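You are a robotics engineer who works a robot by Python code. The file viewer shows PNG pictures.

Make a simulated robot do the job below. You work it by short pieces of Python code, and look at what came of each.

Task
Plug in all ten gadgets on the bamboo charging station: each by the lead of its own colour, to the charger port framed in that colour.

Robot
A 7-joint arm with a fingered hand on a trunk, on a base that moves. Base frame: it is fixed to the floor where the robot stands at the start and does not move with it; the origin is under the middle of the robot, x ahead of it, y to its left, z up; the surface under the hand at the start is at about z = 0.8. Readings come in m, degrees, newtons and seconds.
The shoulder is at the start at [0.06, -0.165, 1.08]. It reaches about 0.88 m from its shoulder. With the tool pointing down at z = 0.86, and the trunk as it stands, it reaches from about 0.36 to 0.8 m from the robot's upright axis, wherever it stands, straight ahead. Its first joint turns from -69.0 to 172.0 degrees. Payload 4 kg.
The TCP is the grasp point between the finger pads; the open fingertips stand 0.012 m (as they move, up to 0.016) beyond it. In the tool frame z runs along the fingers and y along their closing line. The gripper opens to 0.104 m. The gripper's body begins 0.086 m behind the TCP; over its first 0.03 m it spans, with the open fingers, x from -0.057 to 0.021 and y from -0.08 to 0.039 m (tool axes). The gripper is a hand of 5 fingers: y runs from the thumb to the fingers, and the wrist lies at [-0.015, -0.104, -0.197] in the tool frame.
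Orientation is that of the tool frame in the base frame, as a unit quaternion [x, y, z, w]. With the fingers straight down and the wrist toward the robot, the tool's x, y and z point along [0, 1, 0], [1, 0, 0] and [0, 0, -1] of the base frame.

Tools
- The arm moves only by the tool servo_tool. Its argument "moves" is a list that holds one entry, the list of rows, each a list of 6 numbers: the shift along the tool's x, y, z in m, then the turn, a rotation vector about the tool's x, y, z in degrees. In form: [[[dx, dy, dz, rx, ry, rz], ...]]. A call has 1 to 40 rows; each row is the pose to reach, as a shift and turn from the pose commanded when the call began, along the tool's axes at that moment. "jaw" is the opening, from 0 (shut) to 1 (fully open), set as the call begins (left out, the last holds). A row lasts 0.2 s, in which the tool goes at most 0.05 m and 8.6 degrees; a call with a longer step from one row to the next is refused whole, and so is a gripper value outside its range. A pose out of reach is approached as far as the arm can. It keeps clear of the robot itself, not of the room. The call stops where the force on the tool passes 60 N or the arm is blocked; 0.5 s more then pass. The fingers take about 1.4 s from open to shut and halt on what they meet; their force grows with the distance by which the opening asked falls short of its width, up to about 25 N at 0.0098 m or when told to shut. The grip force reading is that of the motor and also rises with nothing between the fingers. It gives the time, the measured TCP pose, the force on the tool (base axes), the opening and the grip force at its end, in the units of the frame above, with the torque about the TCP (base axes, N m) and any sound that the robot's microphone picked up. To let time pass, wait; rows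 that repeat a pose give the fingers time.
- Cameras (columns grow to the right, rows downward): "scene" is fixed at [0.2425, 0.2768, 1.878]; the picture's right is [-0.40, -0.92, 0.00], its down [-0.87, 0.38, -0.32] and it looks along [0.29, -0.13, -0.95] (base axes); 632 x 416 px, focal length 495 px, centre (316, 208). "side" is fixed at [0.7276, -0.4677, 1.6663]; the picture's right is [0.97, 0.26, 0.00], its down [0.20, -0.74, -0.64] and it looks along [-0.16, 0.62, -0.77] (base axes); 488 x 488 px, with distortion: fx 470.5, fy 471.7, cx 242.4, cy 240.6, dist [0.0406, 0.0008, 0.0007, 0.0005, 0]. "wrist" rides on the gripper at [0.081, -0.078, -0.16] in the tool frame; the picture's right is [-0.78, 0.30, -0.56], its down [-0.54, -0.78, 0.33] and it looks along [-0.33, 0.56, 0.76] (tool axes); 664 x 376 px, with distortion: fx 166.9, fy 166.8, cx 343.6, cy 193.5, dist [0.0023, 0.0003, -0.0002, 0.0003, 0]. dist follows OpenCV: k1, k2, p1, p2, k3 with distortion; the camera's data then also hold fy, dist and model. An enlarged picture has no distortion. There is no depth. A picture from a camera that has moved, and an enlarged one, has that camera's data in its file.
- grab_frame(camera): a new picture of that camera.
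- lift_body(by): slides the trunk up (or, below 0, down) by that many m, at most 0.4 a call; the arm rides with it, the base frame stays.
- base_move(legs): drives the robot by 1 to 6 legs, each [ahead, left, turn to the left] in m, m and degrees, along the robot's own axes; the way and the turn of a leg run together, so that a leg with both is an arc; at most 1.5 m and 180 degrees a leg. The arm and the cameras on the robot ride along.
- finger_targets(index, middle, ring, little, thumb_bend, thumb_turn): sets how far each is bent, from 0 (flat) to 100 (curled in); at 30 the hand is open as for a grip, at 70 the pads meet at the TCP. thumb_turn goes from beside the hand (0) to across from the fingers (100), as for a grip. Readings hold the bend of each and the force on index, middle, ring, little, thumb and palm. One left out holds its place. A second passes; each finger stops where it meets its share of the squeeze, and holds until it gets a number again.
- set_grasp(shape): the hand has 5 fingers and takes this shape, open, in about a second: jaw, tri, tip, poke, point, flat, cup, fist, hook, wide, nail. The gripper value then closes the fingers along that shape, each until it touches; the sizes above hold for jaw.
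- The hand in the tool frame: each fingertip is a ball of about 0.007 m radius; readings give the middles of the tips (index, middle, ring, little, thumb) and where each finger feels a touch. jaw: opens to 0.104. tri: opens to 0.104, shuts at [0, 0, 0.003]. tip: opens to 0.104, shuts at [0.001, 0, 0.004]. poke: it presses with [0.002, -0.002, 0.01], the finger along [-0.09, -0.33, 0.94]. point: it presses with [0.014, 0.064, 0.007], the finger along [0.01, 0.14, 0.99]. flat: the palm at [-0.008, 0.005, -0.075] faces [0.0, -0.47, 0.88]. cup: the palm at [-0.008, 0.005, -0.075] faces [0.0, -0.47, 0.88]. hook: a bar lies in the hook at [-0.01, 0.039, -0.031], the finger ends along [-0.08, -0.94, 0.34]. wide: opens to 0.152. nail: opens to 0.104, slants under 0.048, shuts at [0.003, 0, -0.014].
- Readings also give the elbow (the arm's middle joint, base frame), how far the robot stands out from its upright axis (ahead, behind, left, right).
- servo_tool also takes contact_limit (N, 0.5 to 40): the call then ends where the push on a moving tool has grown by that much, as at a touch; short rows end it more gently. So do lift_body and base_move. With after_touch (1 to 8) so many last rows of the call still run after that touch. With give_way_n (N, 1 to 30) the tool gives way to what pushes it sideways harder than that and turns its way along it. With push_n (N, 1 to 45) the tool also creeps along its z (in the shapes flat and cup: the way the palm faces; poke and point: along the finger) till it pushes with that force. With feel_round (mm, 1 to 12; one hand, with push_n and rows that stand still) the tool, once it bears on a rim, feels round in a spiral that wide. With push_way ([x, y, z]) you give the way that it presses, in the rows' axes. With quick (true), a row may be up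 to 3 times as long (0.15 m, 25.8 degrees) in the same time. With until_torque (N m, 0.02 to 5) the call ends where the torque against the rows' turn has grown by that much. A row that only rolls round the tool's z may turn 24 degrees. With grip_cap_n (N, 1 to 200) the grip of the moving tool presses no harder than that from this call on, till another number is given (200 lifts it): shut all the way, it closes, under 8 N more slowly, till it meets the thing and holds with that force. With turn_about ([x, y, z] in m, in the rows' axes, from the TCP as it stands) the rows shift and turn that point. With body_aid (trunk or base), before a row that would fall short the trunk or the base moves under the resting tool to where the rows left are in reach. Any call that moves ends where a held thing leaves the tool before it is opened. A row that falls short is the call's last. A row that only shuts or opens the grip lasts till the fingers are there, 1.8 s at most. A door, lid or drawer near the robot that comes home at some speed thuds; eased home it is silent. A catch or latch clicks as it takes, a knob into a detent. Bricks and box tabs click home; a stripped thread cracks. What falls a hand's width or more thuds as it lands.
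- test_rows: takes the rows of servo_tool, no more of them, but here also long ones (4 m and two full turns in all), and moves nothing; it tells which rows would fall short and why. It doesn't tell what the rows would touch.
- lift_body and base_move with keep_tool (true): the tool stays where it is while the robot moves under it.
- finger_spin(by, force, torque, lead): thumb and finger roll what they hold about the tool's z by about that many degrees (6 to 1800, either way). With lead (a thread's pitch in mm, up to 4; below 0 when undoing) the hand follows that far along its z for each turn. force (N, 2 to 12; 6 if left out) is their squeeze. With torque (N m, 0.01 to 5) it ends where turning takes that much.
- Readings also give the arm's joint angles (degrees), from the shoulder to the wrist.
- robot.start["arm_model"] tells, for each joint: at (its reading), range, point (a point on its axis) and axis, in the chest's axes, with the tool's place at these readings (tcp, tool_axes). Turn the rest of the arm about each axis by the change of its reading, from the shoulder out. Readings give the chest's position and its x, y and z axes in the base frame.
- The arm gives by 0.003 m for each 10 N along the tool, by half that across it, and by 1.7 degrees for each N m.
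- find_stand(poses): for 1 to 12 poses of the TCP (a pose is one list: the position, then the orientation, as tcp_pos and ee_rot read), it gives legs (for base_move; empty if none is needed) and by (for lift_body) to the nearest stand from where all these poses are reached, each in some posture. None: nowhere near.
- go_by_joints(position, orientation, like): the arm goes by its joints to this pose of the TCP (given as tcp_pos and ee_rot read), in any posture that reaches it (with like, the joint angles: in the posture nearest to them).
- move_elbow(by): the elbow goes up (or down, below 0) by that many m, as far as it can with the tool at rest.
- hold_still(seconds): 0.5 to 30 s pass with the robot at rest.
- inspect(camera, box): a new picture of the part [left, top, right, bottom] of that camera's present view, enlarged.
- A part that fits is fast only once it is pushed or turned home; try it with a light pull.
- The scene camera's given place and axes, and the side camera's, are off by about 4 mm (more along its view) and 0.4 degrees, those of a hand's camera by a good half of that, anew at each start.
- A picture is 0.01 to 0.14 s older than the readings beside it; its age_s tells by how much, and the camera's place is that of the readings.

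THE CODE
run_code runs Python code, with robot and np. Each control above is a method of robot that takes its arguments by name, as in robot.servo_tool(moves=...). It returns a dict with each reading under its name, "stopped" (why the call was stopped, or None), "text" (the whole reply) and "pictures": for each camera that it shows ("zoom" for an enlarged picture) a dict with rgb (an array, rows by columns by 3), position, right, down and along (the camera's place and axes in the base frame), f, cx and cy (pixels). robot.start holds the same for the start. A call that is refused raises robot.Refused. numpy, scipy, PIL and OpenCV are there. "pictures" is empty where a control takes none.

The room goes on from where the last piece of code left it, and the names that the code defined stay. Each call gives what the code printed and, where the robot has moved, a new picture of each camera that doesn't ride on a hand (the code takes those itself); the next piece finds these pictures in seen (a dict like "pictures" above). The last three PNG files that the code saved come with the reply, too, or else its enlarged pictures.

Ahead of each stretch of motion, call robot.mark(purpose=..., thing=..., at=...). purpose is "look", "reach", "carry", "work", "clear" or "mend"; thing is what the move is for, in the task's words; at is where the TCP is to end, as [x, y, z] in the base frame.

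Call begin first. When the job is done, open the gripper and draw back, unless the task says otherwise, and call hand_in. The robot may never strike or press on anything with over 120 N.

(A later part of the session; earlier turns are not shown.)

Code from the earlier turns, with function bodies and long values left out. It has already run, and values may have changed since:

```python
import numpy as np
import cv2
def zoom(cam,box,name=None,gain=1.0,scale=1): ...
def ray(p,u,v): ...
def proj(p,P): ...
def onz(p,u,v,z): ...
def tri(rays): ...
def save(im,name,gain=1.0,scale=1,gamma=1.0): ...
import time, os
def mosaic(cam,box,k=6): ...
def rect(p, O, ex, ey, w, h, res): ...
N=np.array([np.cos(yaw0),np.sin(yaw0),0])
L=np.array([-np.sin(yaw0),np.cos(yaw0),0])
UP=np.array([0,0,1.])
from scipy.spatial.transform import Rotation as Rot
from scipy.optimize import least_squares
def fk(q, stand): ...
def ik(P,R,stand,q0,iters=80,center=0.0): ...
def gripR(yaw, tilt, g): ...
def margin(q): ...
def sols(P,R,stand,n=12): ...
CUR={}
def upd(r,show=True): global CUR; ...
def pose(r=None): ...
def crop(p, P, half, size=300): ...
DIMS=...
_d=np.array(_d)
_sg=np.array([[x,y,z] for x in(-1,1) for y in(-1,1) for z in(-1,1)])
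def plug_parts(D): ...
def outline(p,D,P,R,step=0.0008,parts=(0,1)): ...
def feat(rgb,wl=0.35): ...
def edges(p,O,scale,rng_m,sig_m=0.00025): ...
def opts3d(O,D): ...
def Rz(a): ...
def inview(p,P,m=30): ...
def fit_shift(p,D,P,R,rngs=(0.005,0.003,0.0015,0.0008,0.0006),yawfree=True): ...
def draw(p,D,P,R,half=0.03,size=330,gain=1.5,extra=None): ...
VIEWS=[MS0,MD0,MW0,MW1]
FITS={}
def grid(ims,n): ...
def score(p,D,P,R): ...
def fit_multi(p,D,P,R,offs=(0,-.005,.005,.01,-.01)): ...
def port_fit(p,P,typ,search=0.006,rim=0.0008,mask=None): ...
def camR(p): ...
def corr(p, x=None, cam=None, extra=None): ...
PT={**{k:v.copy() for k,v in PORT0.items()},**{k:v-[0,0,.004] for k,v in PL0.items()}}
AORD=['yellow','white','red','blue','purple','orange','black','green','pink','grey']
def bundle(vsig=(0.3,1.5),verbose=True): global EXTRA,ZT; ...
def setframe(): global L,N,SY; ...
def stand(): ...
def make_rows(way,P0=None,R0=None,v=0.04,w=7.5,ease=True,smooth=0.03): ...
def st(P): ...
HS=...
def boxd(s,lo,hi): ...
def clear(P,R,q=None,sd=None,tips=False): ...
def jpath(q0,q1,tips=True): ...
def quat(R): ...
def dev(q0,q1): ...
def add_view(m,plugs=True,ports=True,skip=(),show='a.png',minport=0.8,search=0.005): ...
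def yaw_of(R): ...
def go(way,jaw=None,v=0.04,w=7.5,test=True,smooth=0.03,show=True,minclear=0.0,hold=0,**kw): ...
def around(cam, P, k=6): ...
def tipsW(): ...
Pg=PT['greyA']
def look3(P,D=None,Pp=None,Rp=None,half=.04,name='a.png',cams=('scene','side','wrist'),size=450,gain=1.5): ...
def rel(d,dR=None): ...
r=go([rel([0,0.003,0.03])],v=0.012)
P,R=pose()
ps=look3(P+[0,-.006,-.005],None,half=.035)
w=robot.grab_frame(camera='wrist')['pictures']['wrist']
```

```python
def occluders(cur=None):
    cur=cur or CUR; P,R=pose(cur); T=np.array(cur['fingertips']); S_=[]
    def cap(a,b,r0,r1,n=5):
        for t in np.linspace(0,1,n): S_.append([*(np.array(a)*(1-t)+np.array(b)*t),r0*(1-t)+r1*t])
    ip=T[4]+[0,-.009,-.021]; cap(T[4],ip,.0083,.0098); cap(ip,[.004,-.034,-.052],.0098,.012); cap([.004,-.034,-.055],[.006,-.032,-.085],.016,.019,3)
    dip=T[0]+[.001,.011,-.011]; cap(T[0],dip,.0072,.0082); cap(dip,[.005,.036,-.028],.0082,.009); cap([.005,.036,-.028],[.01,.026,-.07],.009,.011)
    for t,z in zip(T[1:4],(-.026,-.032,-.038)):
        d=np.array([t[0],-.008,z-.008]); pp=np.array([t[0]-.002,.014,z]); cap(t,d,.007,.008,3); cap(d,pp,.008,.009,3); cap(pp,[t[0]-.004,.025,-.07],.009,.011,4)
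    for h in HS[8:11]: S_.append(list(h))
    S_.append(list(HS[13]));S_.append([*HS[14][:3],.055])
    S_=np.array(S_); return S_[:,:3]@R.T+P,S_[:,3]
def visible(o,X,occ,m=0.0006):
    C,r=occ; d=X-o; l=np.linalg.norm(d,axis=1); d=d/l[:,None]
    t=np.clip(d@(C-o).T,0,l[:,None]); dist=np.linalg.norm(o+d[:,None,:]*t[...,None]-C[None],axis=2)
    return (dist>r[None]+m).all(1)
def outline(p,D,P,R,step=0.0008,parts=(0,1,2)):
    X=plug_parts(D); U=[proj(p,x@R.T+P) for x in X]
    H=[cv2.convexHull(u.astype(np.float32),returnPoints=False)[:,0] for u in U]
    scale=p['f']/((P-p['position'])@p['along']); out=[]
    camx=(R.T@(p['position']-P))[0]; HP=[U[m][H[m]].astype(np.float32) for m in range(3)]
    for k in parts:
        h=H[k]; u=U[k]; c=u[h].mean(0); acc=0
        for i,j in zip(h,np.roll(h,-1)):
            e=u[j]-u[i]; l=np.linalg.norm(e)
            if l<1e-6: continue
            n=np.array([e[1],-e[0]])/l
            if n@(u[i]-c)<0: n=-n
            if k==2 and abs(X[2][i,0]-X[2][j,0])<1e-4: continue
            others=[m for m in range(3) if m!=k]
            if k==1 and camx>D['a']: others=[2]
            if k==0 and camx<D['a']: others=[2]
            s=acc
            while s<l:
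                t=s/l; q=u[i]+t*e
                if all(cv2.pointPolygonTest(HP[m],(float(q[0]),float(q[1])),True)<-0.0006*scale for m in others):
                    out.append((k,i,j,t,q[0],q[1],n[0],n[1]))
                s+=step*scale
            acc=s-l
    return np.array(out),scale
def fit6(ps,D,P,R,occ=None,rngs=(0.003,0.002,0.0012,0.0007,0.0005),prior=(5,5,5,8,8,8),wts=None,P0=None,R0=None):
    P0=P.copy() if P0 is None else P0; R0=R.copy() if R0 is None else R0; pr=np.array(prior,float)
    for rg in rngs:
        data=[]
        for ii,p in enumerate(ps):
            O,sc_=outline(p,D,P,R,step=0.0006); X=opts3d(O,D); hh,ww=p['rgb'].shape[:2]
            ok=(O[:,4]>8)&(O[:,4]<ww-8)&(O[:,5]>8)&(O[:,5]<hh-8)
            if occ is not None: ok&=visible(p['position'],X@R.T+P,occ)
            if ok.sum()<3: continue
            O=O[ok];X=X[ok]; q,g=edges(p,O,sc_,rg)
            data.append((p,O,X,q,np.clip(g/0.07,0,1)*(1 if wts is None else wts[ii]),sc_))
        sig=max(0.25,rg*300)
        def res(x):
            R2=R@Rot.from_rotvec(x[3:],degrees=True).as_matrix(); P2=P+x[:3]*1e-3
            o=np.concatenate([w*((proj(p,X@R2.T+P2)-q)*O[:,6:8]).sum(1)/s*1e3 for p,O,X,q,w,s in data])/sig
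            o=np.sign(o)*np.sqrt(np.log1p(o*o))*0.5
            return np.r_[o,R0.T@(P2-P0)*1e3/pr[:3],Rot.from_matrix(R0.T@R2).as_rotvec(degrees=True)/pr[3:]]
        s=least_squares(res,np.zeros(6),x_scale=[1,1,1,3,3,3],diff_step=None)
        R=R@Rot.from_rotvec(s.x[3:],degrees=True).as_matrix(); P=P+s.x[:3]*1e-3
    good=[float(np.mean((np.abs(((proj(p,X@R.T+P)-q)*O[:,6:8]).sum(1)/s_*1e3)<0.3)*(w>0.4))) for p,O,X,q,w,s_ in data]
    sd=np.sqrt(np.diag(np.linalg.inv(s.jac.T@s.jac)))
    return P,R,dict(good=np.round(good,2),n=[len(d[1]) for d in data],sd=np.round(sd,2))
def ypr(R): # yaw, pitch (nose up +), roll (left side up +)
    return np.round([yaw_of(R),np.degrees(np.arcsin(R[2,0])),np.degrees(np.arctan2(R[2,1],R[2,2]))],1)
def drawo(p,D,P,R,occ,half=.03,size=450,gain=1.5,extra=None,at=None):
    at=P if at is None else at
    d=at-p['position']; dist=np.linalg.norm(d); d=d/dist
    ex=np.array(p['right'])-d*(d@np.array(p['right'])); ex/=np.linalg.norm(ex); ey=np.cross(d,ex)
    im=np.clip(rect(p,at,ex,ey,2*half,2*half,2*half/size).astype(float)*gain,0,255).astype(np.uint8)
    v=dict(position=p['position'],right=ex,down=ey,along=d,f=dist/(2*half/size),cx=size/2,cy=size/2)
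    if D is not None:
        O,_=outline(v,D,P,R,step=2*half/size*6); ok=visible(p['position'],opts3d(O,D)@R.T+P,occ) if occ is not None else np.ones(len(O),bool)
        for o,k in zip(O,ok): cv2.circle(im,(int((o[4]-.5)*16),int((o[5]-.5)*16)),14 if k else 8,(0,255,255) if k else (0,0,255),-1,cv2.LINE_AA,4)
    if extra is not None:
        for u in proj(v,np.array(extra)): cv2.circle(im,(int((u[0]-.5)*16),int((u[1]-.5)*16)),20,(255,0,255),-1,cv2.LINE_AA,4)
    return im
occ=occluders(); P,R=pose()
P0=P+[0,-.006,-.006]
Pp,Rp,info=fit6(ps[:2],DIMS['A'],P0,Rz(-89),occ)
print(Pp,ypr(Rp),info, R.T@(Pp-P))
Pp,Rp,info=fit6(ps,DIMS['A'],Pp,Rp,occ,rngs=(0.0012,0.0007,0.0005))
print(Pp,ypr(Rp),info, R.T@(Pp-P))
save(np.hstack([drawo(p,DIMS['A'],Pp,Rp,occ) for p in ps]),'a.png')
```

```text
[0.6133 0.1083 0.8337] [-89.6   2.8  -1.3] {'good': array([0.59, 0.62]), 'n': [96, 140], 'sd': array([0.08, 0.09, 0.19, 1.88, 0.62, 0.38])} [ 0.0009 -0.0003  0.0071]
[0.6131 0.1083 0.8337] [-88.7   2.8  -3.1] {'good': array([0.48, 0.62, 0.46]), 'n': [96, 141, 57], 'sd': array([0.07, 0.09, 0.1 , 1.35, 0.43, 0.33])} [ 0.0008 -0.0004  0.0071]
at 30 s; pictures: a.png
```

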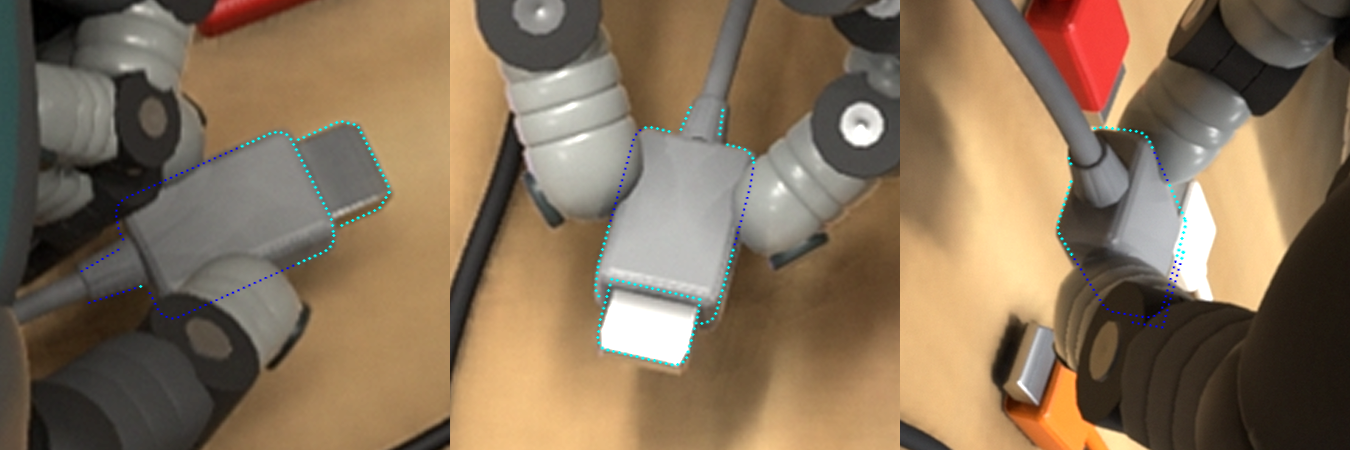

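```python
def V(i): return corr(VIEWS[i],extra=EXTRA.get(i))
ims=[drawo(V(i),DIMS['A'],PT[k],FITS[k,0][1],None,half=.024,size=440,gain=1.6) for i,k in ((5,'pinkA'),(5,'blueA'),(4,'blueA'),(4,'greyA'),(6,'pinkA'),(4,'orangeA'))]
save(grid(ims,3),'a.png')
```

```text
at 30 s; pictures: a.png
```

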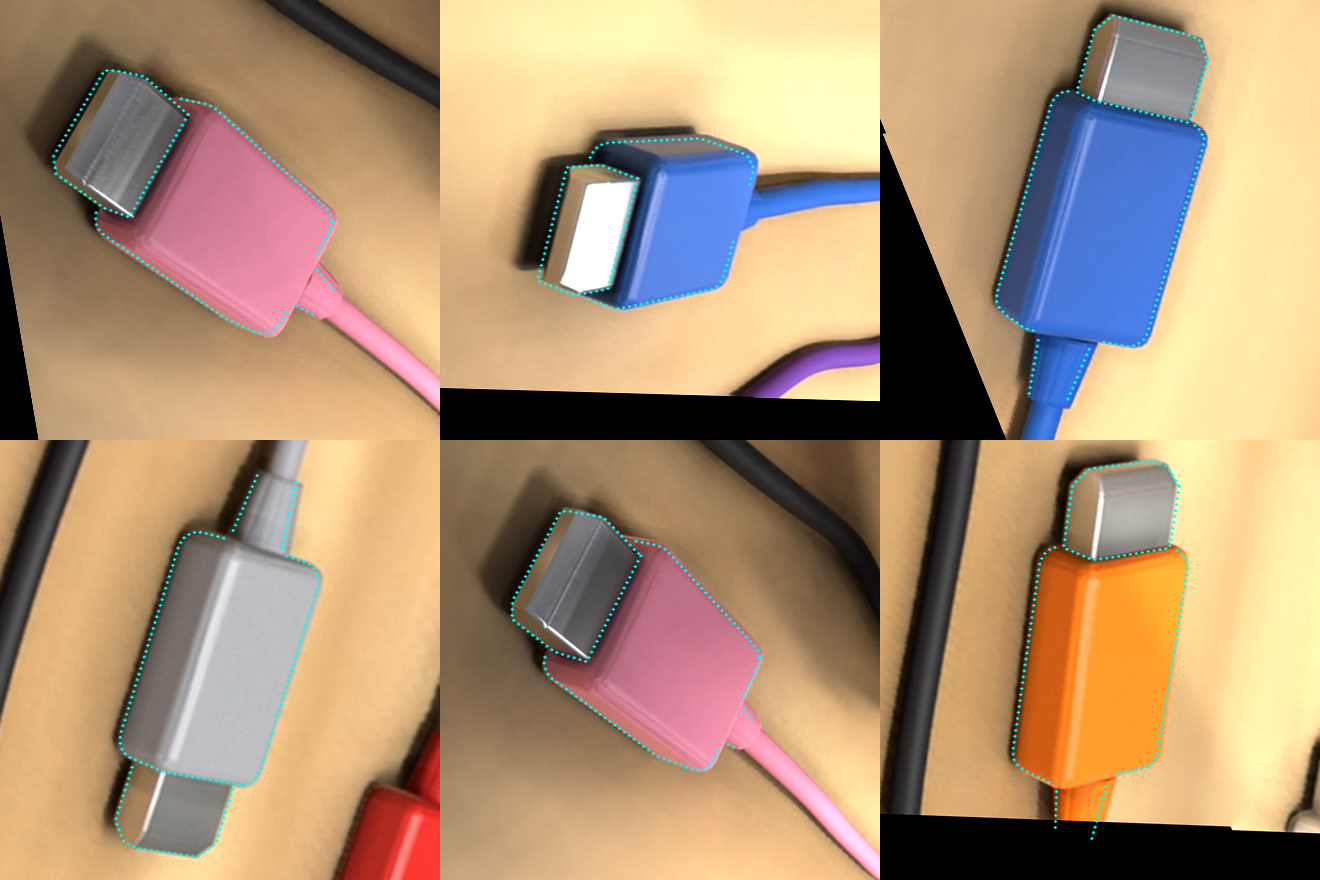

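```python
DIMS['A'].update(a=.0127,b=.0082,c=.0045,r=.0018,sl=.009,sc=0.00225,sb=0.006,ch=0.0011,cl=0.0028); DIMS['C'].update(a=.0126,b=.0062,c=.0045,r=.0017,sl=.0069,sc=0.0013,sb=0.0042,ch=0.0007,cl=0.002)
def plug_parts(D):
    body=(_sg[:,None,:]*(np.array([D['a'],D['b'],D['c']])-D['r']+D['r']*_d[None])).reshape(-1,3)
    ch=D['ch']; cl=D['cl']
    sh=np.array([[x,y*(D['sb']-k),z*(D['sc']-k)] for x,k in((D['a'],0),(D['a']+D['sl']-cl,0),(D['a']+D['sl'],ch)) for y in(-1,1) for z in(-1,1)])
    an=np.linspace(0,2*np.pi,12,endpoint=False)
    rel=np.array([[x,r*np.cos(t),r*np.sin(t)] for x,r in((-D['a'],.0034),(-D['a']-.008,.0023)) for t in an])
    return [body,sh,rel]
def outline(p,D,P,R,step=0.0008,parts=(0,1,2)):
    X=plug_parts(D); U=[proj(p,x@R.T+P) for x in X]
    H=[cv2.convexHull(u.astype(np.float32),returnPoints=False)[:,0] for u in U]
    scale=p['f']/((P-p['position'])@p['along']); out=[]
    cam=R.T@(p['position']-P); camx=cam[0]; HP=[U[m][H[m]].astype(np.float32) for m in range(3)]
    if abs(cam[2])>0.25*np.linalg.norm(cam):
        top=np.where(X[1][:,2]*cam[2]>0)[0]; H[1]=top[cv2.convexHull(U[1][top].astype(np.float32),returnPoints=False)[:,0]]
    for k in parts:
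        h=H[k]; u=U[k]; c=u[h].mean(0); acc=0
        for i,j in zip(h,np.roll(h,-1)):
            e=u[j]-u[i]; l=np.linalg.norm(e)
            if l<1e-6: continue
            n=np.array([e[1],-e[0]])/l
            if n@(u[i]-c)<0: n=-n
            if k==2 and abs(X[2][i,0]-X[2][j,0])<1e-4: continue
            others=[m for m in range(3) if m!=k]
            if k==1 and camx>D['a']: others=[2]
            if k==0 and camx<D['a']: others=[2]
            if k==2 and camx<-0.5*np.linalg.norm(cam): others=[]
            s=acc
            while s<l:
                t=s/l; q=u[i]+t*e
                if all(cv2.pointPolygonTest(HP[m],(float(q[0]),float(q[1])),True)<-0.0006*scale for m in others):
                    out.append((k,i,j,t,q[0],q[1],n[0],n[1]))
                s+=step*scale
            acc=s-l
    return np.array(out),scale
# check on plugs lying on the table: 6-DOF fits from the two fixed cameras
for k in ('purpleA','redA','greyA','blackA','whiteA','greenC','blackC','greyC','pinkC'):
    a,b,info=fit6([V(0),V(1)],DIMS[k[-1]],PT[k]+[0,0,.001],FITS[k,0][1]); print(k,np.round((a-PT[k])*1e3,2),ypr(b),info['good'])
for use in (ps[:2],ps):
    Pp,Rp,info=fit6(use,DIMS['A'],P+[0,-.005,-.006],Rz(-89),occ)
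    print(Pp,ypr(Rp),info, R.T@(Pp-P))
save(np.hstack([drawo(p,DIMS['A'],Pp,Rp,occ) for p in ps]),'a.png')
```

```text
purpleA [-0.04  0.04  0.07] [87.6 -0.6 -1.9] [0.81 0.89]
redA [-0.   -0.01 -0.2 ] [-90.9  -0.4  -1.2] [0.91 0.93]
greyA [ 0.03 -0.1  -0.25] [-89.3  -1.    2. ] [0.86 0.82]
blackA [ 0.06  0.07 -0.35] [92.  -0.2 -0.7] [0.95 0.78]
whiteA [-0.11  0.07  0.08] [92.7 -0.7 -4.8] [0.58 0.79]
greenC [-0.03  0.07 -0.18] [91.6 -0.6 -0. ] [0.99 0.73]
blackC [ 0.07  0.   -0.46] [-88.   -0.2   0.9] [1.   0.95]
greyC [-0.04 -0.07 -0.05] [90.4 -0.9 -1.9] [0.9  0.81]
pinkC [ 0.02 -0.11  0.  ] [-91.4  -2.4   2.6] [0.69 0.91]
[0.6134 0.1079 0.8334] [-89.1  -2.1   0.8] {'good': array([0.8 , 0.71]), 'n': [94, 137], 'sd': array([0.07, 0.09, 0.21, 1.65, 0.72, 0.3 ])} [ 0.0008 -0.0001  0.0076]
[0.6133 0.1078 0.8331] [-88.8  -0.6   0.4] {'good': array([0.81, 0.63, 0.52]), 'n': [95, 135, 69], 'sd': array([0.07, 0.08, 0.11, 1.38, 0.43, 0.28])} [ 0.0009 -0.0002  0.0078]
at 30 s; pictures: a.png
```

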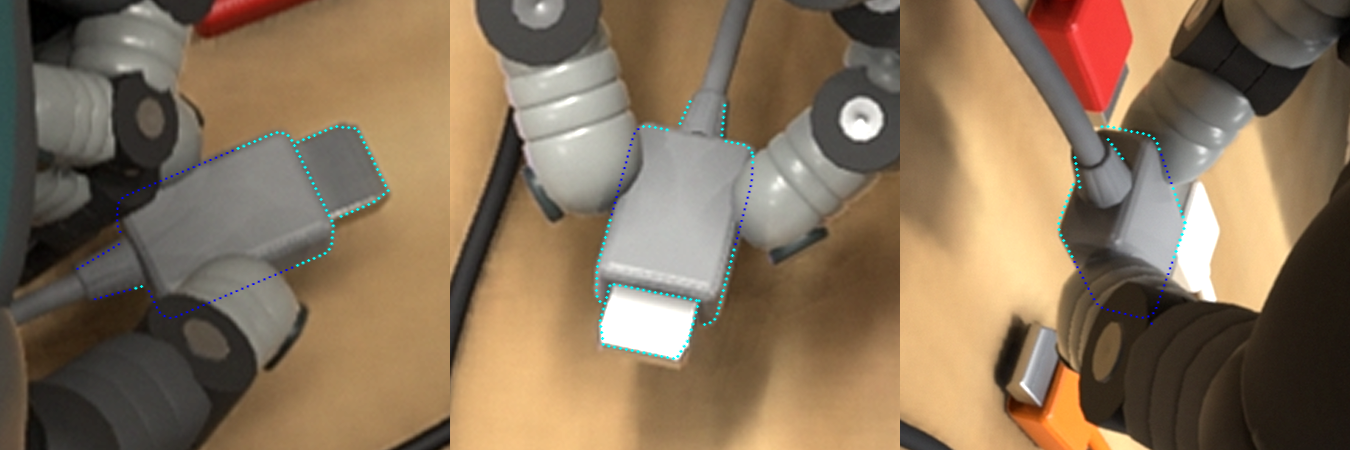

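```python
HOLD={}
def sethold(typ,Pp,Rp):
    P,R=pose(); HOLD.update(typ=typ,p=R.T@(Pp-P),R=R.T@Rp)
def heldpose():
    P,R=pose(); return P+R@HOLD['p'],R@HOLD['R']
def tcp_for(port,gap,off=(0,0)):
    D=DIMS[HOLD['typ']]; Rpl=Rz(SY)
    if (pose()[1]@HOLD['R'])[2,2]<0: Rpl=Rpl@np.diag([1,-1,-1.])
    c=PT[port]-N*(D['a']+D['sl']+gap)+L*off[0]+UP*off[1]; Rt=Rpl@HOLD['R'].T
    return c-Rt@HOLD['p'],Rt
def tip_err(Pp,Rp,port):
    D=DIMS[port[0]]; t=Pp+Rp[:,0]*(D['a']+D['sl'])-PT[port]
    return np.round(np.array([t@N,t@L,t[2]])*1e3,2)
sethold('A',Pp,Rz(-89)@Rot.from_euler('y',1,degrees=True).as_matrix())
Pt,Rt=tcp_for('A_grey',0.010)
print(Pt,clear(*tcp_for('A_grey',-0.009))[:3])
robot.mark(purpose='carry',thing="grey lead's charger plug",at=list(Pt))
r=go([(Pt-N*0.03+UP*.008,Rz(-12)@Rt),(Pt,Rt)],v=0.025,smooth=0.012)
Ph,Rh=heldpose(); print(tip_err(Ph,Rh,'A_grey'),ypr(Rh),r['fingertips'])
ps=[around(c,Ph+N*.01) for c in ('scene','side','wrist')]; occ=occluders()
save(np.hstack([drawo(p,DIMS['A'],Ph,Rh,occ,half=.04,extra=[PT['A_grey']],gain=1.8) for p in ps]),'a.png')
w=robot.grab_frame(camera='wrist')['pictures']['wrist']; save(w['rgb'],'b.png',1.4,1.5)
```

```text
[0.6891 0.1602 0.8353] [(0.0013415969544360012, 'station', 'lit1'), (0.02277575554740463, 'ledge', 'thb2'), (0.02632524089169884, 'leg', 'thb1')]
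t 33.0 stop None tcp [0.6887, 0.1618, 0.8342] F [0.2, -0.5, -0.3] w 0.0168 gf 10.7 ff [8.5, 0.0, 0.1, 0.0, 8.5, 0.0] q [ 26.  67. -64.  91.  -9.  -3.  14.]
[-10.3    1.71  -1.02] [ 2.6  0.1 -0.2] [[0.0015, 0.0136, 0.0034], [-0.0074, -0.0024, -0.0593], [-0.0252, -0.0044, -0.0654], [-0.0372, -0.005, -0.0709], [0.0002, -0.014, 0.0017]]
at 33 s; pictures: scene, side, a.png, b.png
```

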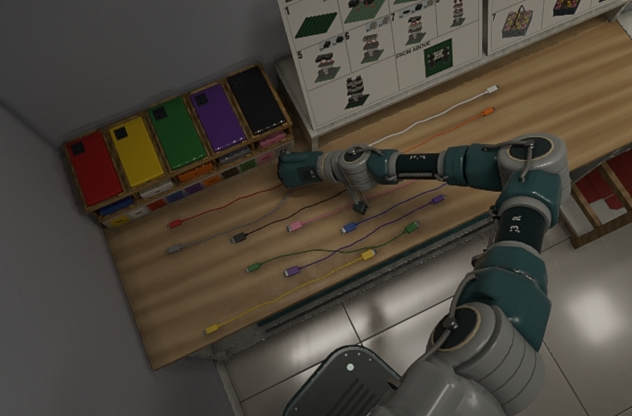

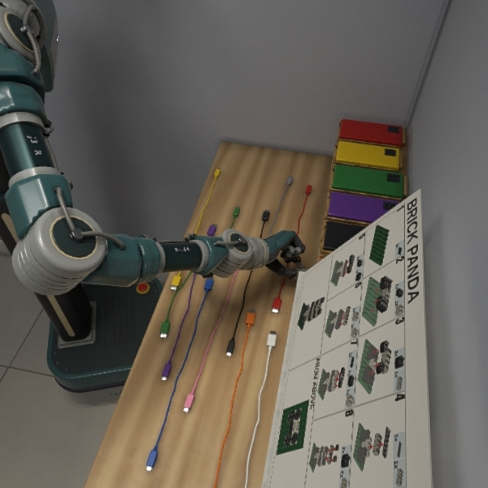

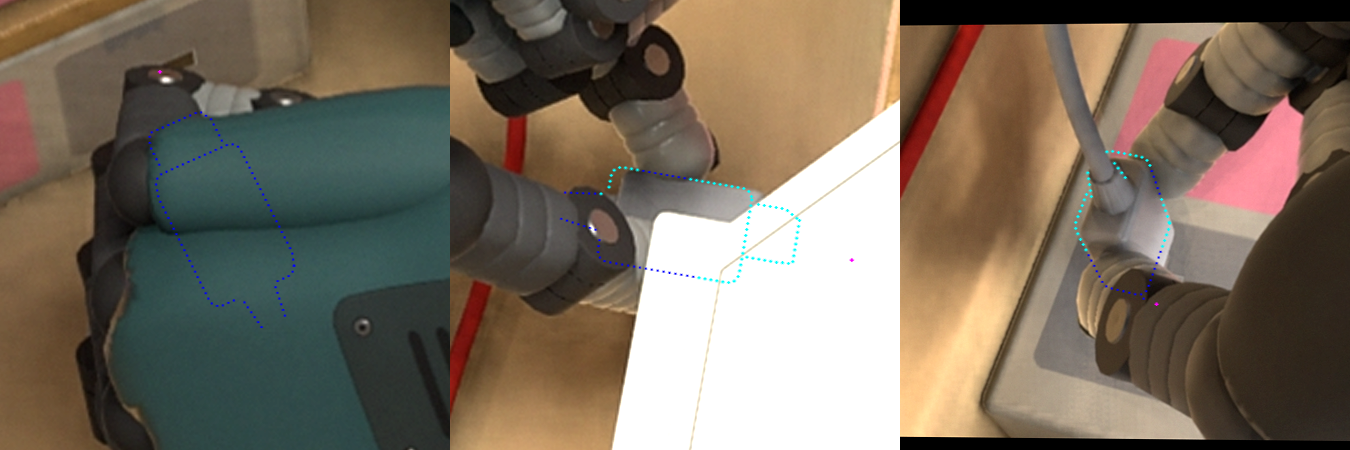

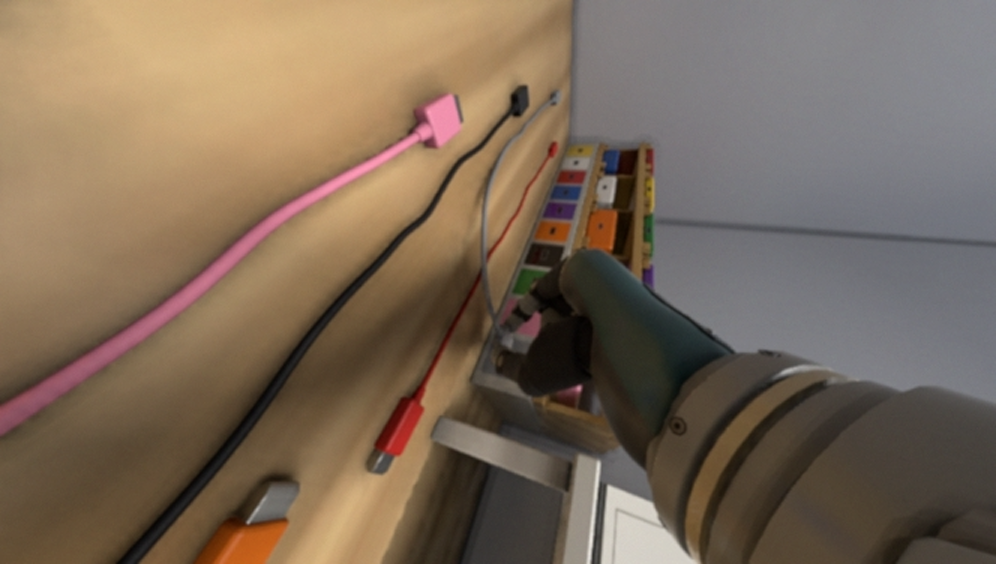

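```python
O=(PT['A_yellow']+PT['A_grey'])/2+UP*0.045
im1=rect(V(4),O,-L,-UP,0.48,0.17,0.00036); im2=rect(V(0),O,-L,-UP,0.48,0.17,0.00036)
save(np.vstack([im1,np.clip(im2*1.3,0,255).astype(np.uint8)]),'a.png',1.5)
def line_edges(p,X,Nn,rg,sig=0.00025):
    # X: 3D points on an edge, Nn: 3D directions across it; returns found image points, image normals, strengths, px per m
    u=proj(p,X); T=np.cross(Nn,N); t=proj(p,X+T*1e-3)-u; t/=np.linalg.norm(t,axis=1)[:,None]; n=np.stack([-t[:,1],t[:,0]],1)
    s=((proj(p,X+Nn*1e-3)-u)*n).sum(1)*1e3; n=n*np.sign(s)[:,None]; sc_=float(np.median(np.abs(s)))
    O=np.zeros((len(X),8)); O[:,4:6]=u; O[:,6:8]=n
    q,g=edges(p,O,sc_,rg,sig); return q,n,g,np.abs(s)
for vi in (4,5,0):
  for c in ('yellow','red','orange','green','pink','grey'):
    P=PT['A_'+c]; p=V(vi); out=[]
    if not inview(p,P,60): continue
    for d,e in ((L,UP),(-L,UP),(UP,L),(-UP,L)):
        h=0.019 if abs(d[2])<.5 else 0.021
        X=P+d*h+np.linspace(-.012,.012,13)[:,None]*e; q,n,g,s=line_edges(p,X,np.tile(d,(13,1)),0.003)
        out.append(h*1e3+np.median(((q-proj(p,X))*n).sum(1)/s*1e3))
    print(vi,c,np.round(out,2))
```

```text
4 yellow [18.15 19.19 20.99 20.88]
4 red [17.8  18.96 20.74 20.64]
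4 orange [18.38 18.87 20.84 20.79]
4 green [18.31 18.63 20.85 20.62]
4 pink [18.5  19.06 21.18 20.79]
4 grey [18.61 18.67 21.07 20.82]
5 green [18.71 18.53 21.   20.94]
5 pink [18.76 18.71 21.04 21.07]
5 grey [19.02 18.51 20.93 21.07]
0 yellow [18.27 19.12 21.82 20.06]
0 red [18.34 19.07 21.43 19.85]
0 orange [18.72 18.81 21.49 20.11]
0 green [18.46 18.59 21.3  19.9 ]
0 pink [18.7  18.75 21.76 20.38]
0 grey [18.96 18.63 21.56 20.39]
at 33 s; pictures: a.png
```

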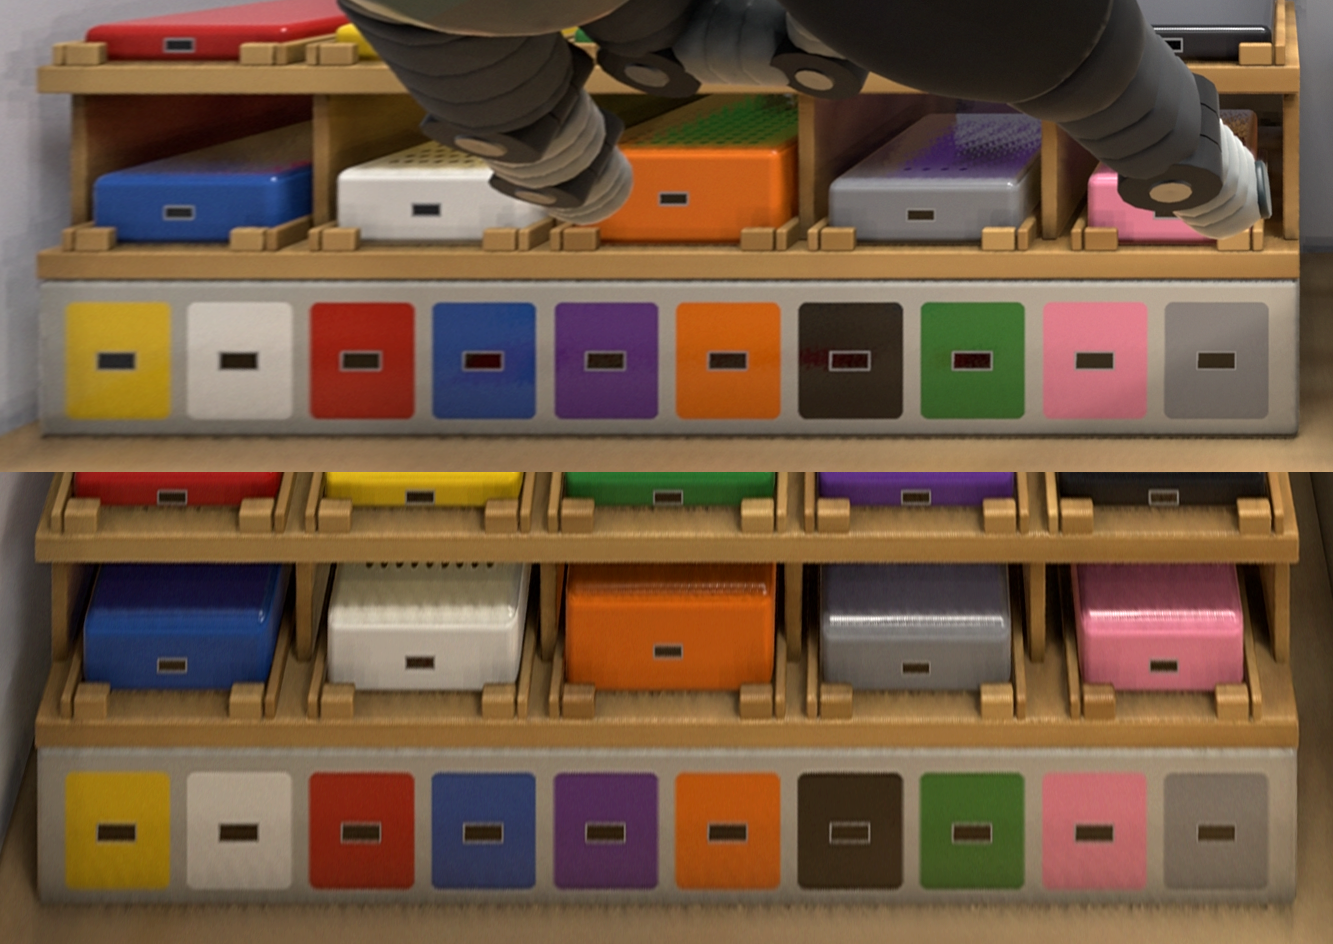

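```python
DONE=[]
def frame_pts():
    X=[];Nn=[];G=[]
    for ci,c in enumerate(AORD):
        P=PT['A_'+c]+N*0.0004
        for di,(d,e) in enumerate(((L,UP),(-L,UP),(UP,L),(-UP,L))):
            h=0.0187 if di<2 else 0.0209
            for t in np.linspace(-.015,.015,11): X.append(P+d*h+t*e); Nn.append(d); G.append(ci*4+di)
    return np.array(X),np.array(Nn),np.array(G)
def inimg(p,X,m=10):
    u=proj(p,X); h,w=p['rgb'].shape[:2]
    ok=(u[:,0]>m)&(u[:,0]<w-m)&(u[:,1]>m)&(u[:,1]<h-m)&((X-p['position'])@p['along']>0.02)
    ui=np.clip(u.astype(int),0,[w-1,h-1])
    return ok&(p['rgb'][ui[:,1],ui[:,0]].sum(1)>0)
def resect(m,occ,near=None,verbose=True):
    X,Nn,G=frame_pts(); x=np.zeros(6); p=corr(m)
    ok=inimg(p,X)&visible(p['position'],X,occ,0.002); X,Nn,G=X[ok],Nn[ok],G[ok]
    pk=[]
    for k in PT:
        if k[1]=='_' and k not in DONE and inimg(p,PT[k][None],25)[0] and visible(p['position'],PT[k][None],occ,0.004)[0]:
            Q,s=port_fit(p,PT[k],k[0],search=0.004)
            if s>0.85: pk.append((k,proj(p,Q)[0]))
    for rg in (0.003,0.002,0.001,0.0007):
        p=corr(m,extra=x); Q=[];NN=[];W=[];XX=[];SS=[]
        for g in np.unique(G):
            i=G==g; q,n,st_,s=line_edges(p,X[i],Nn[i],rg); Q.append(q);NN.append(n);W.append(np.clip(st_/0.04,0,1));XX.append(X[i]);SS.append(s)
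        Q,NN,W,XX,SS=map(np.concatenate,(Q,NN,W,XX,SS))
        sig=np.maximum(0.5,SS*max(0.0001,rg/5))
        def res(y):
            p=corr(m,extra=y); o=W*((proj(p,XX)-Q)*NN).sum(1)/sig
            o=np.sign(o)*np.sqrt(np.log1p(o*o))*0.6
            o2=((proj(p,np.array([PT[k] for k,_ in pk]))-np.array([u for _,u in pk]))/0.5).ravel() if pk else np.zeros(0)
            return np.r_[o,np.sign(o2)*np.sqrt(2*np.log1p(o2*o2/2)),y/np.array([1.2,1.2,1.2,3,3,3])]
        s=least_squares(res,x); x=s.x
    p=corr(m,extra=x); e=((proj(p,XX)-Q)*NN).sum(1)/SS*1e3
    if verbose: print('resect',np.round(x,2),'edges',len(e),'good',round(float(np.mean((np.abs(e)<.3)&(W>.4))),2),'ports',len(pk))
    return p,x
# hand-eye from the views so far: the TCP in the camera's axes
HE=[]
for i in range(2,7):
    p=V(i); P,R=pose(VIEWS[i]['cur']); Rc=camR(p); HE.append((Rc.T@(P-p['position']),Rc.T@R))
HEp=np.mean([h[0] for h in HE],0); HER=Rot.from_matrix([h[1] for h in HE]).mean().as_matrix()
def tcp_from(p):
    Rc=camR(p); return p['position']+Rc@HEp,Rc@HER
def cam_from(p,P,R):
    Rc=R@HER.T; q=dict(p); q.update(position=P-Rc@HEp,right=Rc[:,0],down=Rc[:,1],along=Rc[:,2]); return q
t=time.time()
m=mosaic('wrist',[290,80,450,290],6); pw,x=resect(m,occ); print(time.time()-t)
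Pv,Rv=tcp_from(pw); P,R=pose(); print('true-read',(Pv-P)*1e3,Rot.from_matrix(Rv@R.T).as_rotvec(degrees=True))
Pq,Rq,info=fit6([pw],DIMS['A'],Pv+Rv@HOLD['p'],Rv@HOLD['R'],occ,rngs=(0.002,0.0012,0.0007,0.0005),prior=(.7,.7,.7,2,2,2))
print('pred',tip_err(Pv+Rv@HOLD['p'],Rv@HOLD['R'],'A_grey'),'fit',tip_err(Pq,Rq,'A_grey'),ypr(Rq),info)
X,_,_=frame_pts()
save(np.hstack([drawo(pw,DIMS['A'],Pq,Rq,occ,half=h,size=600,extra=np.vstack([X,PT['A_grey']]),gain=1.8) for h in (.025,.07)]),'a.png')
```

```text
resect [ 0.25  0.3   0.71  1.18 -1.38 -0.77] edges 341 good 0.79 ports 13
7.475908041000366
true-read [ 0.7481 -0.2425  0.6988] [-0.1743  0.0061 -0.0742]
pred [-9.57  1.38 -0.32] fit [-9.38  0.74  0.14] [ 1.7  0.5 -0.3] {'good': array([0.68]), 'n': [66], 'sd': array([0.59, 0.37, 0.25, 1.62, 0.89, 1.26])}
at 33 s; pictures: a.png
```

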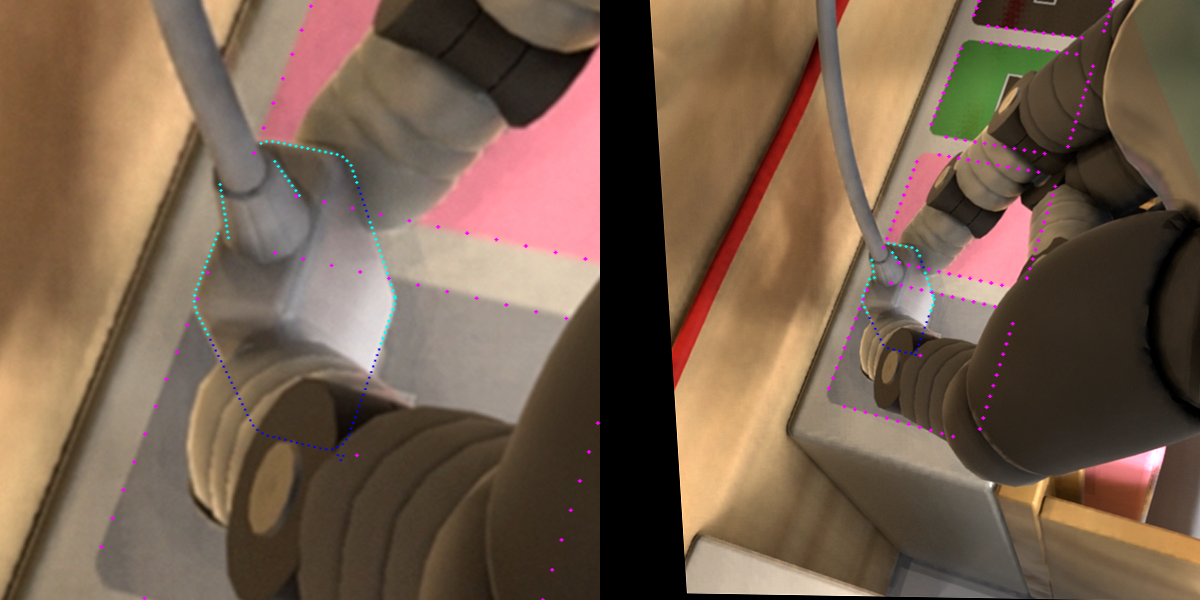

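```python
def measure(port,box=(290,80,450,290),draw_=True,gain=1.8,prior=(.7,.7,.7,2,2,2)):
    global pw,occ
    occ=occluders(); D=DIMS[HOLD['typ']]
    m=mosaic('wrist',list(box),6); pw,x=resect(m,occ)
    Pv,Rv=tcp_from(pw); P,R=pose(); Pa,Ra=Pv+Rv@HOLD['p'],Rv@HOLD['R']
    Pq,Rq,info=fit6([pw],D,Pa,Ra,occ,rngs=(0.002,0.0012,0.0007,0.0005),prior=prior)
    print('read',tip_err(*heldpose(),port),'pred',tip_err(Pa,Ra,port),'fit',tip_err(Pq,Rq,port),ypr(Rq),info['good'])
    if draw_: save(np.hstack([drawo(pw,D,Pq,Rq,occ,half=h,size=400,extra=np.vstack([frame_pts()[0],PT[port]]),gain=gain) for h in (.025,.07)]),'a.png')
    return (tip_err(Pa,Ra,port)+tip_err(Pq,Rq,port))/2e3
robot.mark(purpose='work',thing="grey lead's charger plug",at=list(tcp_for('A_grey',-0.009)[0]))
r=go([rel(N*0.0072-L*0.001)],v=0.003,contact_limit=4,test=False)
e=measure('A_grey')
```

```text
t 34.3 stop None tcp [0.6961, 0.16, 0.8342] F [0.0, -0.1, -0.7] w 0.0168 gf 11.3 ff [8.5, 0.0, 0.0, 0.0, 8.4, 0.0] q [ 28.  66. -66.  90.  -8.  -2.  14.]
resect [-0.98  1.67  0.85  0.14  0.19  0.16] edges 355 good 0.8 ports 13
read [-2.98 -0.42 -1.02] pred [-2.43  0.36 -0.41] fit [-2.31 -0.46  0.2 ] [ 1.2  1.  -0. ] [0.87]
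at 34 s; pictures: scene, side, a.png
```

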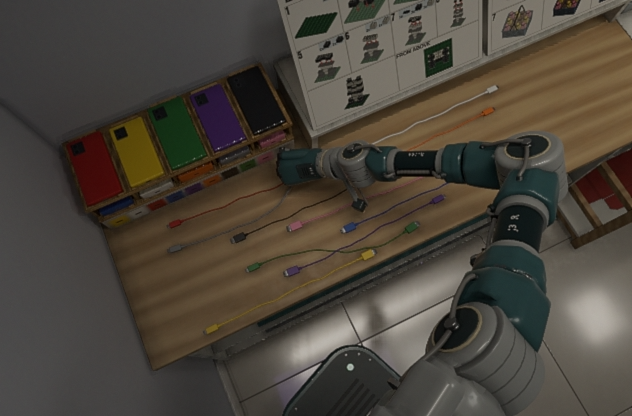

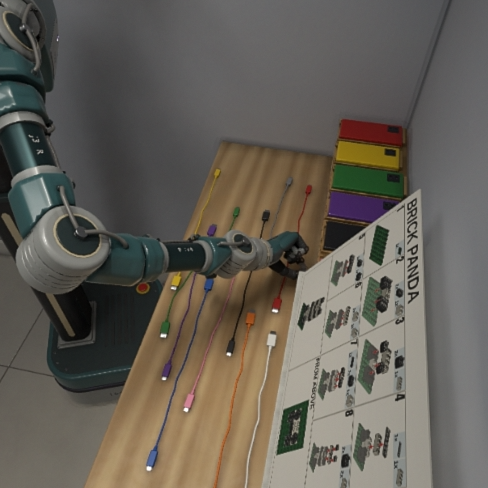

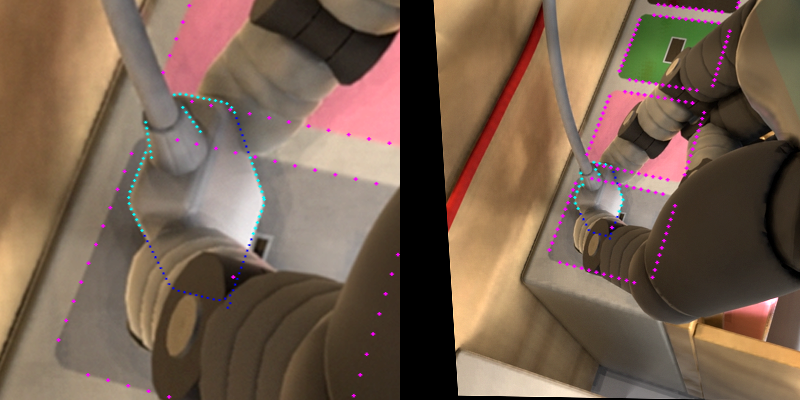

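```python
def brief(r): 
    for l in r['text'].split('\n'):
        if any(w in l for w in ('sound','heard','click','mean force','felt','sank','stopped','ended','slid')): print('  >',l)
r=go([rel(N*0.0135)],v=0.002,contact_limit=8,test=False,minclear=-0.004); print(r['text'])
e=measure('A_grey')
```

```text
t 36.5 stop stopped in row 8: the force on the tool changed by as much as was asked; the commanded pose now lies on the row's line, as far along as the tool got tcp [0.7031, 0.1616, 0.8353] F [-2.6, -0.2, -0.3] w 0.0155 gf 24.8 ff [22.5, 0.1, 0.0, 0.0, 23.1, 0.1] q [ 30.  66. -68.  88.  -8.  -1.  15.]
time: 36.5
tcp_pos: [0.7031, 0.1616, 0.8353]
ee_rot: [-0.017, 0.921, 0.005, 0.39]
ft_force: [-2.6, -0.2, -0.3]
torque: [0.01, 0.01, -0.03]
width: 0.0155
grasp_force: 24.8
shape: tip
bend: [67.0, 100.0, 100.0, 100.0, 64.0, 100.0]
finger forces: [22.5, 0.1, 0.0, 0.0, 23.1, 0.1]
fingertips: [[0.0013, 0.0119, 0.0028], [-0.0074, -0.0024, -0.0593], [-0.0252, -0.0044, -0.0654], [-0.0372, -0.005, -0.0709], [0.0016, -0.0132, 0.0019]]
touch: [[0.0005, 0.0083, 0.0027], -, -, -, [0.0011, -0.0084, 0.0016]]
joint angles: [30.5, 65.9, -68.2, 88.1, -7.7, -1.3, 14.7]
elbow: [0.3887, -0.1312, 1.1677]
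joints allow a turn about the tool's z of: [100.0, 0.0]
trunk travel left (down, up): [-0.794, 0.116]
robot x, y, heading: [0.0587, 0.2287, 24.8]
stands out: [0.571, 0.24, 0.24, 0.54]
chest position: [0.0638, 0.2268, 1.2993]
chest axes: [[0.9064, 0.4224, -0.0012], [-0.4223, 0.9064, 0.0036], [0.0026, -0.0028, 1.0]]
stopped in row 8: the force on the tool changed by as much as was asked; the commanded pose now lies on the row's line, as far along as the tool got
resect [ 1.11  0.34 -0.41 -1.82 -1.09  0.44] edges 369 good 0.79 ports 13
read [4.06 0.85 0.01] pred [ 4.12  1.08 -0.4 ] fit [3.88 0.62 0.16] [0.8 1.6 0.3] [0.78]
at 37 s; pictures: scene, side, a.png
```

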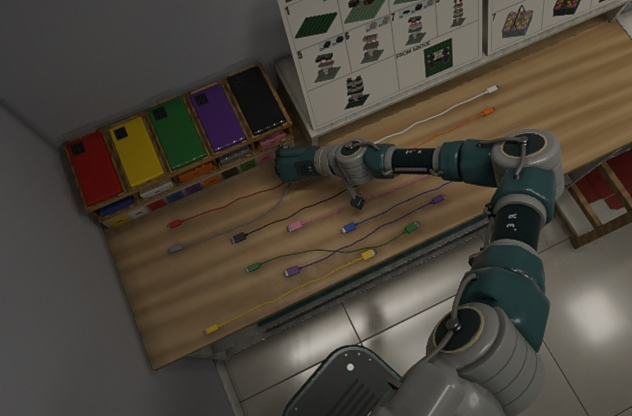

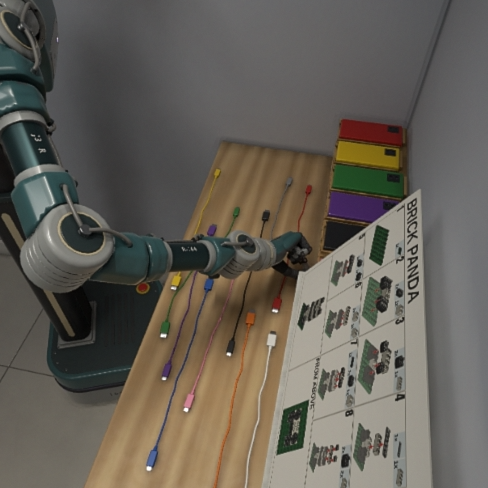

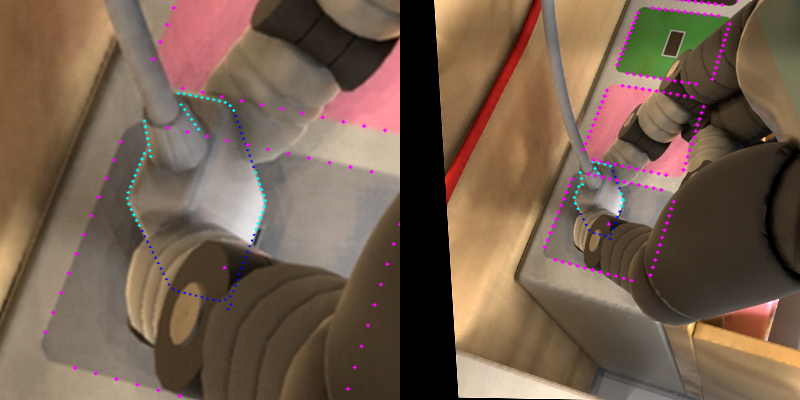

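```python
r=go([rel(N*0.010)],v=0.0012,contact_limit=15,test=False,minclear=-0.006); print(r['text'])
e=measure('A_grey',prior=(2,.7,.7,2,2,2))
```

```text
t 38.7 stop None tcp [0.7073, 0.1608, 0.8342] F [-10.8, -0.8, 2.2] w 0.0157 gf 25.1 ff [23.1, 0.0, 0.0, 0.0, 24.5, 0.1] q [ 33.  66. -70.  86.  -7.  -0.  15.]
time: 38.7
tcp_pos: [0.7073, 0.1608, 0.8342]
ee_rot: [-0.018, 0.921, 0.006, 0.389]
ft_force: [-10.8, -0.8, 2.2]
torque: [-0.01, 0.03, -0.03]
width: 0.0157
grasp_force: 25.1
shape: tip
bend: [67.0, 100.0, 100.0, 100.0, 63.0, 100.0]
finger forces: [23.1, 0.0, 0.0, 0.0, 24.5, 0.1]
fingertips: [[0.0013, 0.0119, 0.0028], [-0.0074, -0.0024, -0.0593], [-0.0252, -0.0044, -0.0654], [-0.0372, -0.005, -0.0709], [0.0016, -0.0132, 0.0019]]
touch: [[0.0016, 0.0092, 0.0036], -, -, -, [0.0007, -0.0086, 0.0015]]
joint angles: [32.9, 65.5, -70.5, 86.5, -7.3, -0.3, 15.1]
elbow: [0.3944, -0.1305, 1.1708]
joints allow a turn about the tool's z of: [100.0, 0.0]
trunk travel left (down, up): [-0.794, 0.116]
robot x, y, heading: [0.0585, 0.2287, 24.8]
stands out: [0.576, 0.24, 0.24, 0.537]
chest position: [0.0611, 0.2256, 1.298]
chest axes: [[0.9065, 0.4222, 0.0003], [-0.4222, 0.9065, 0.0029], [0.001, -0.0028, 1.0]]
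heard: snap
resect [-0.09  0.19 -0.15  0.65 -0.03  0.04] edges 366 good 0.81 ports 13
read [ 8.21 -0.05 -1.14] pred [9.37 0.95 0.03] fit [8.41 0.56 0.25] [ 1.   0.3 -0.4] [0.82]
at 39 s; pictures: scene, side, a.png
```

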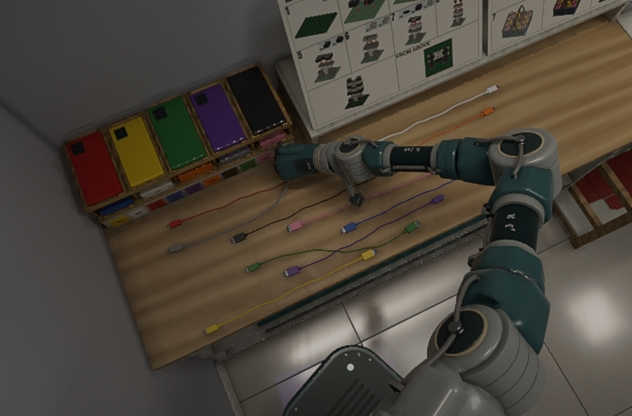

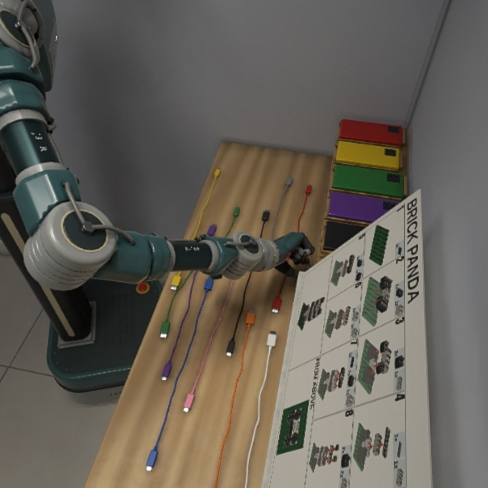

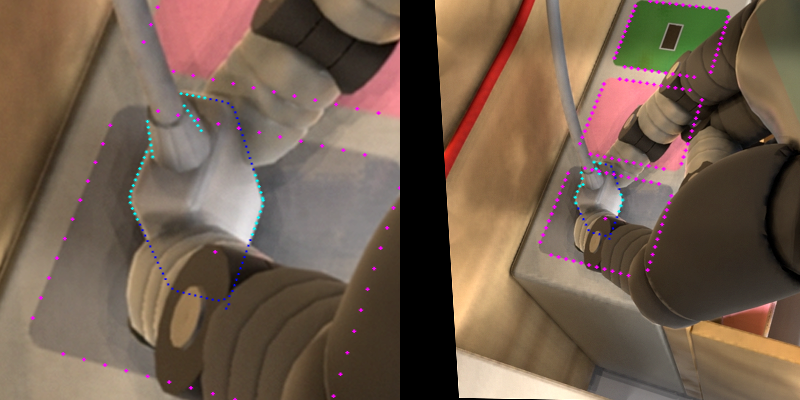

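```python
DONE.append('A_grey')
P1=pose()[0]
r=go([rel(-N*0.008)],v=0.003,hold=2,test=False,minclear=-0.006); brief(r); print((pose()[0]-P1)@N)
```

```text
t 40.8 stop None tcp [0.7059, 0.1602, 0.8348] F [3.0, -1.3, -0.7] w 0.0148 gf 25.2 ff [20.3, 0.1, 0.0, 0.0, 21.7, 0.0] q [ 31.  66. -68.  88.  -8.  -1.  15.]
  > mean force: [0.56, -1.25, -0.48]
-0.0014231567827982547
at 41 s; pictures: scene, side
```

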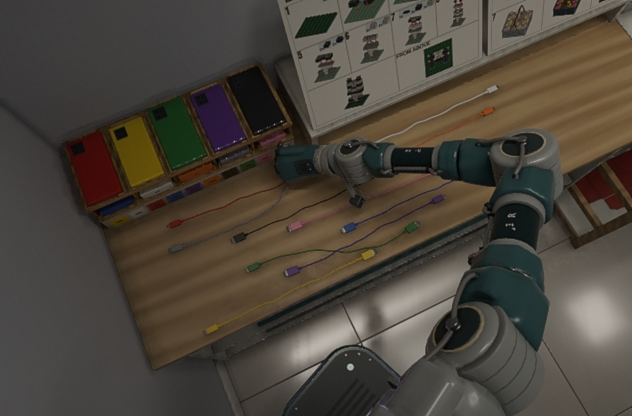

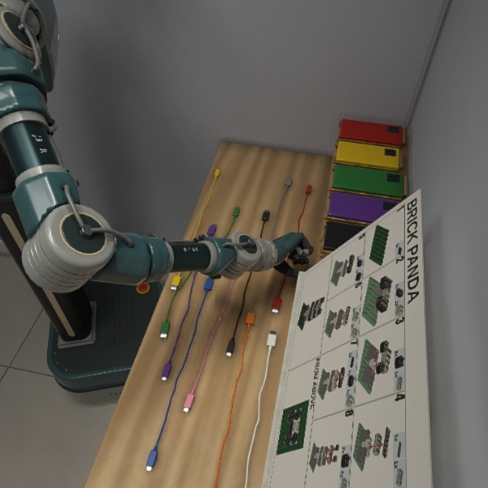

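```python
def tz(): return pose()[1][:,2]
robot.mark(purpose='clear',thing="grey lead's charger plug",at=list(pose()[0]-N*.05+UP*.06))
r=upd(robot.servo_tool(moves=[[[0,0,0,0,0,0]]],jaw=0.28)); brief(r)
P,R=pose(); Pk=PT['pinkA']; R1=gripR(92,30,1)
way=[(P-N*.02+UP*.025,R),(P-N*.07+UP*.06,R),(Pk+[0,-.02,.06],R1)]
go(way,test='only')
Pt=PT['A_pink']-N*0.027+UP*.006; Rt=gripR(SY,30,1)
rows,_,_=make_rows(way+[(Pk+[0,0,.008],R1),(Pk+[0,0,.05],R1),(Pt-N*.04,Rz(10)@Rt),(Pt,Rt),(Pt+N*.01,Rt)],v=0.06,w=12)
print(len(rows),robot.test_rows(moves=[rows])['text'])
print(clear(Pt+N*.009,Rt)[:3],clear(Pk+[0,0,.007],R1)[:3])
```

```text
t 42.3 stop None tcp [0.7043, 0.1615, 0.835] F [-0.1, 0.3, 0.4] w 0.0304 gf 0.0 ff [0.1, 0.0, 0.1, 0.0, 0.1, 0.0] q [ 31.  66. -68.  88.  -8.  -1.  15.]
  > mean force: [0.84, -0.46, 0.06]
(0.01785960684053802, 'station', 'lit1') 19 every row is in reach

22 every row is in reach
fingertips at the last pose, as now bent (base frame): [[0.711, 0.183, 0.831], [0.675, 0.208, 0.873], [0.658, 0.208, 0.872], [0.645, 0.21, 0.87], [0.708, 0.228, 0.832]]
[(0.019508840482812637, 'station', 'thb1'), (0.03221454464959828, 'table', 'lit1'), (0.06270238333913511, 'ledge', 'iknk')] [(0.008824131178873271, 'table', 'lit1'), (0.10785675388409034, 'ledge', 'lknk'), (0.11342612934774787, 'poster', 'palm2')]
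at 42 s; pictures: scene, side
```

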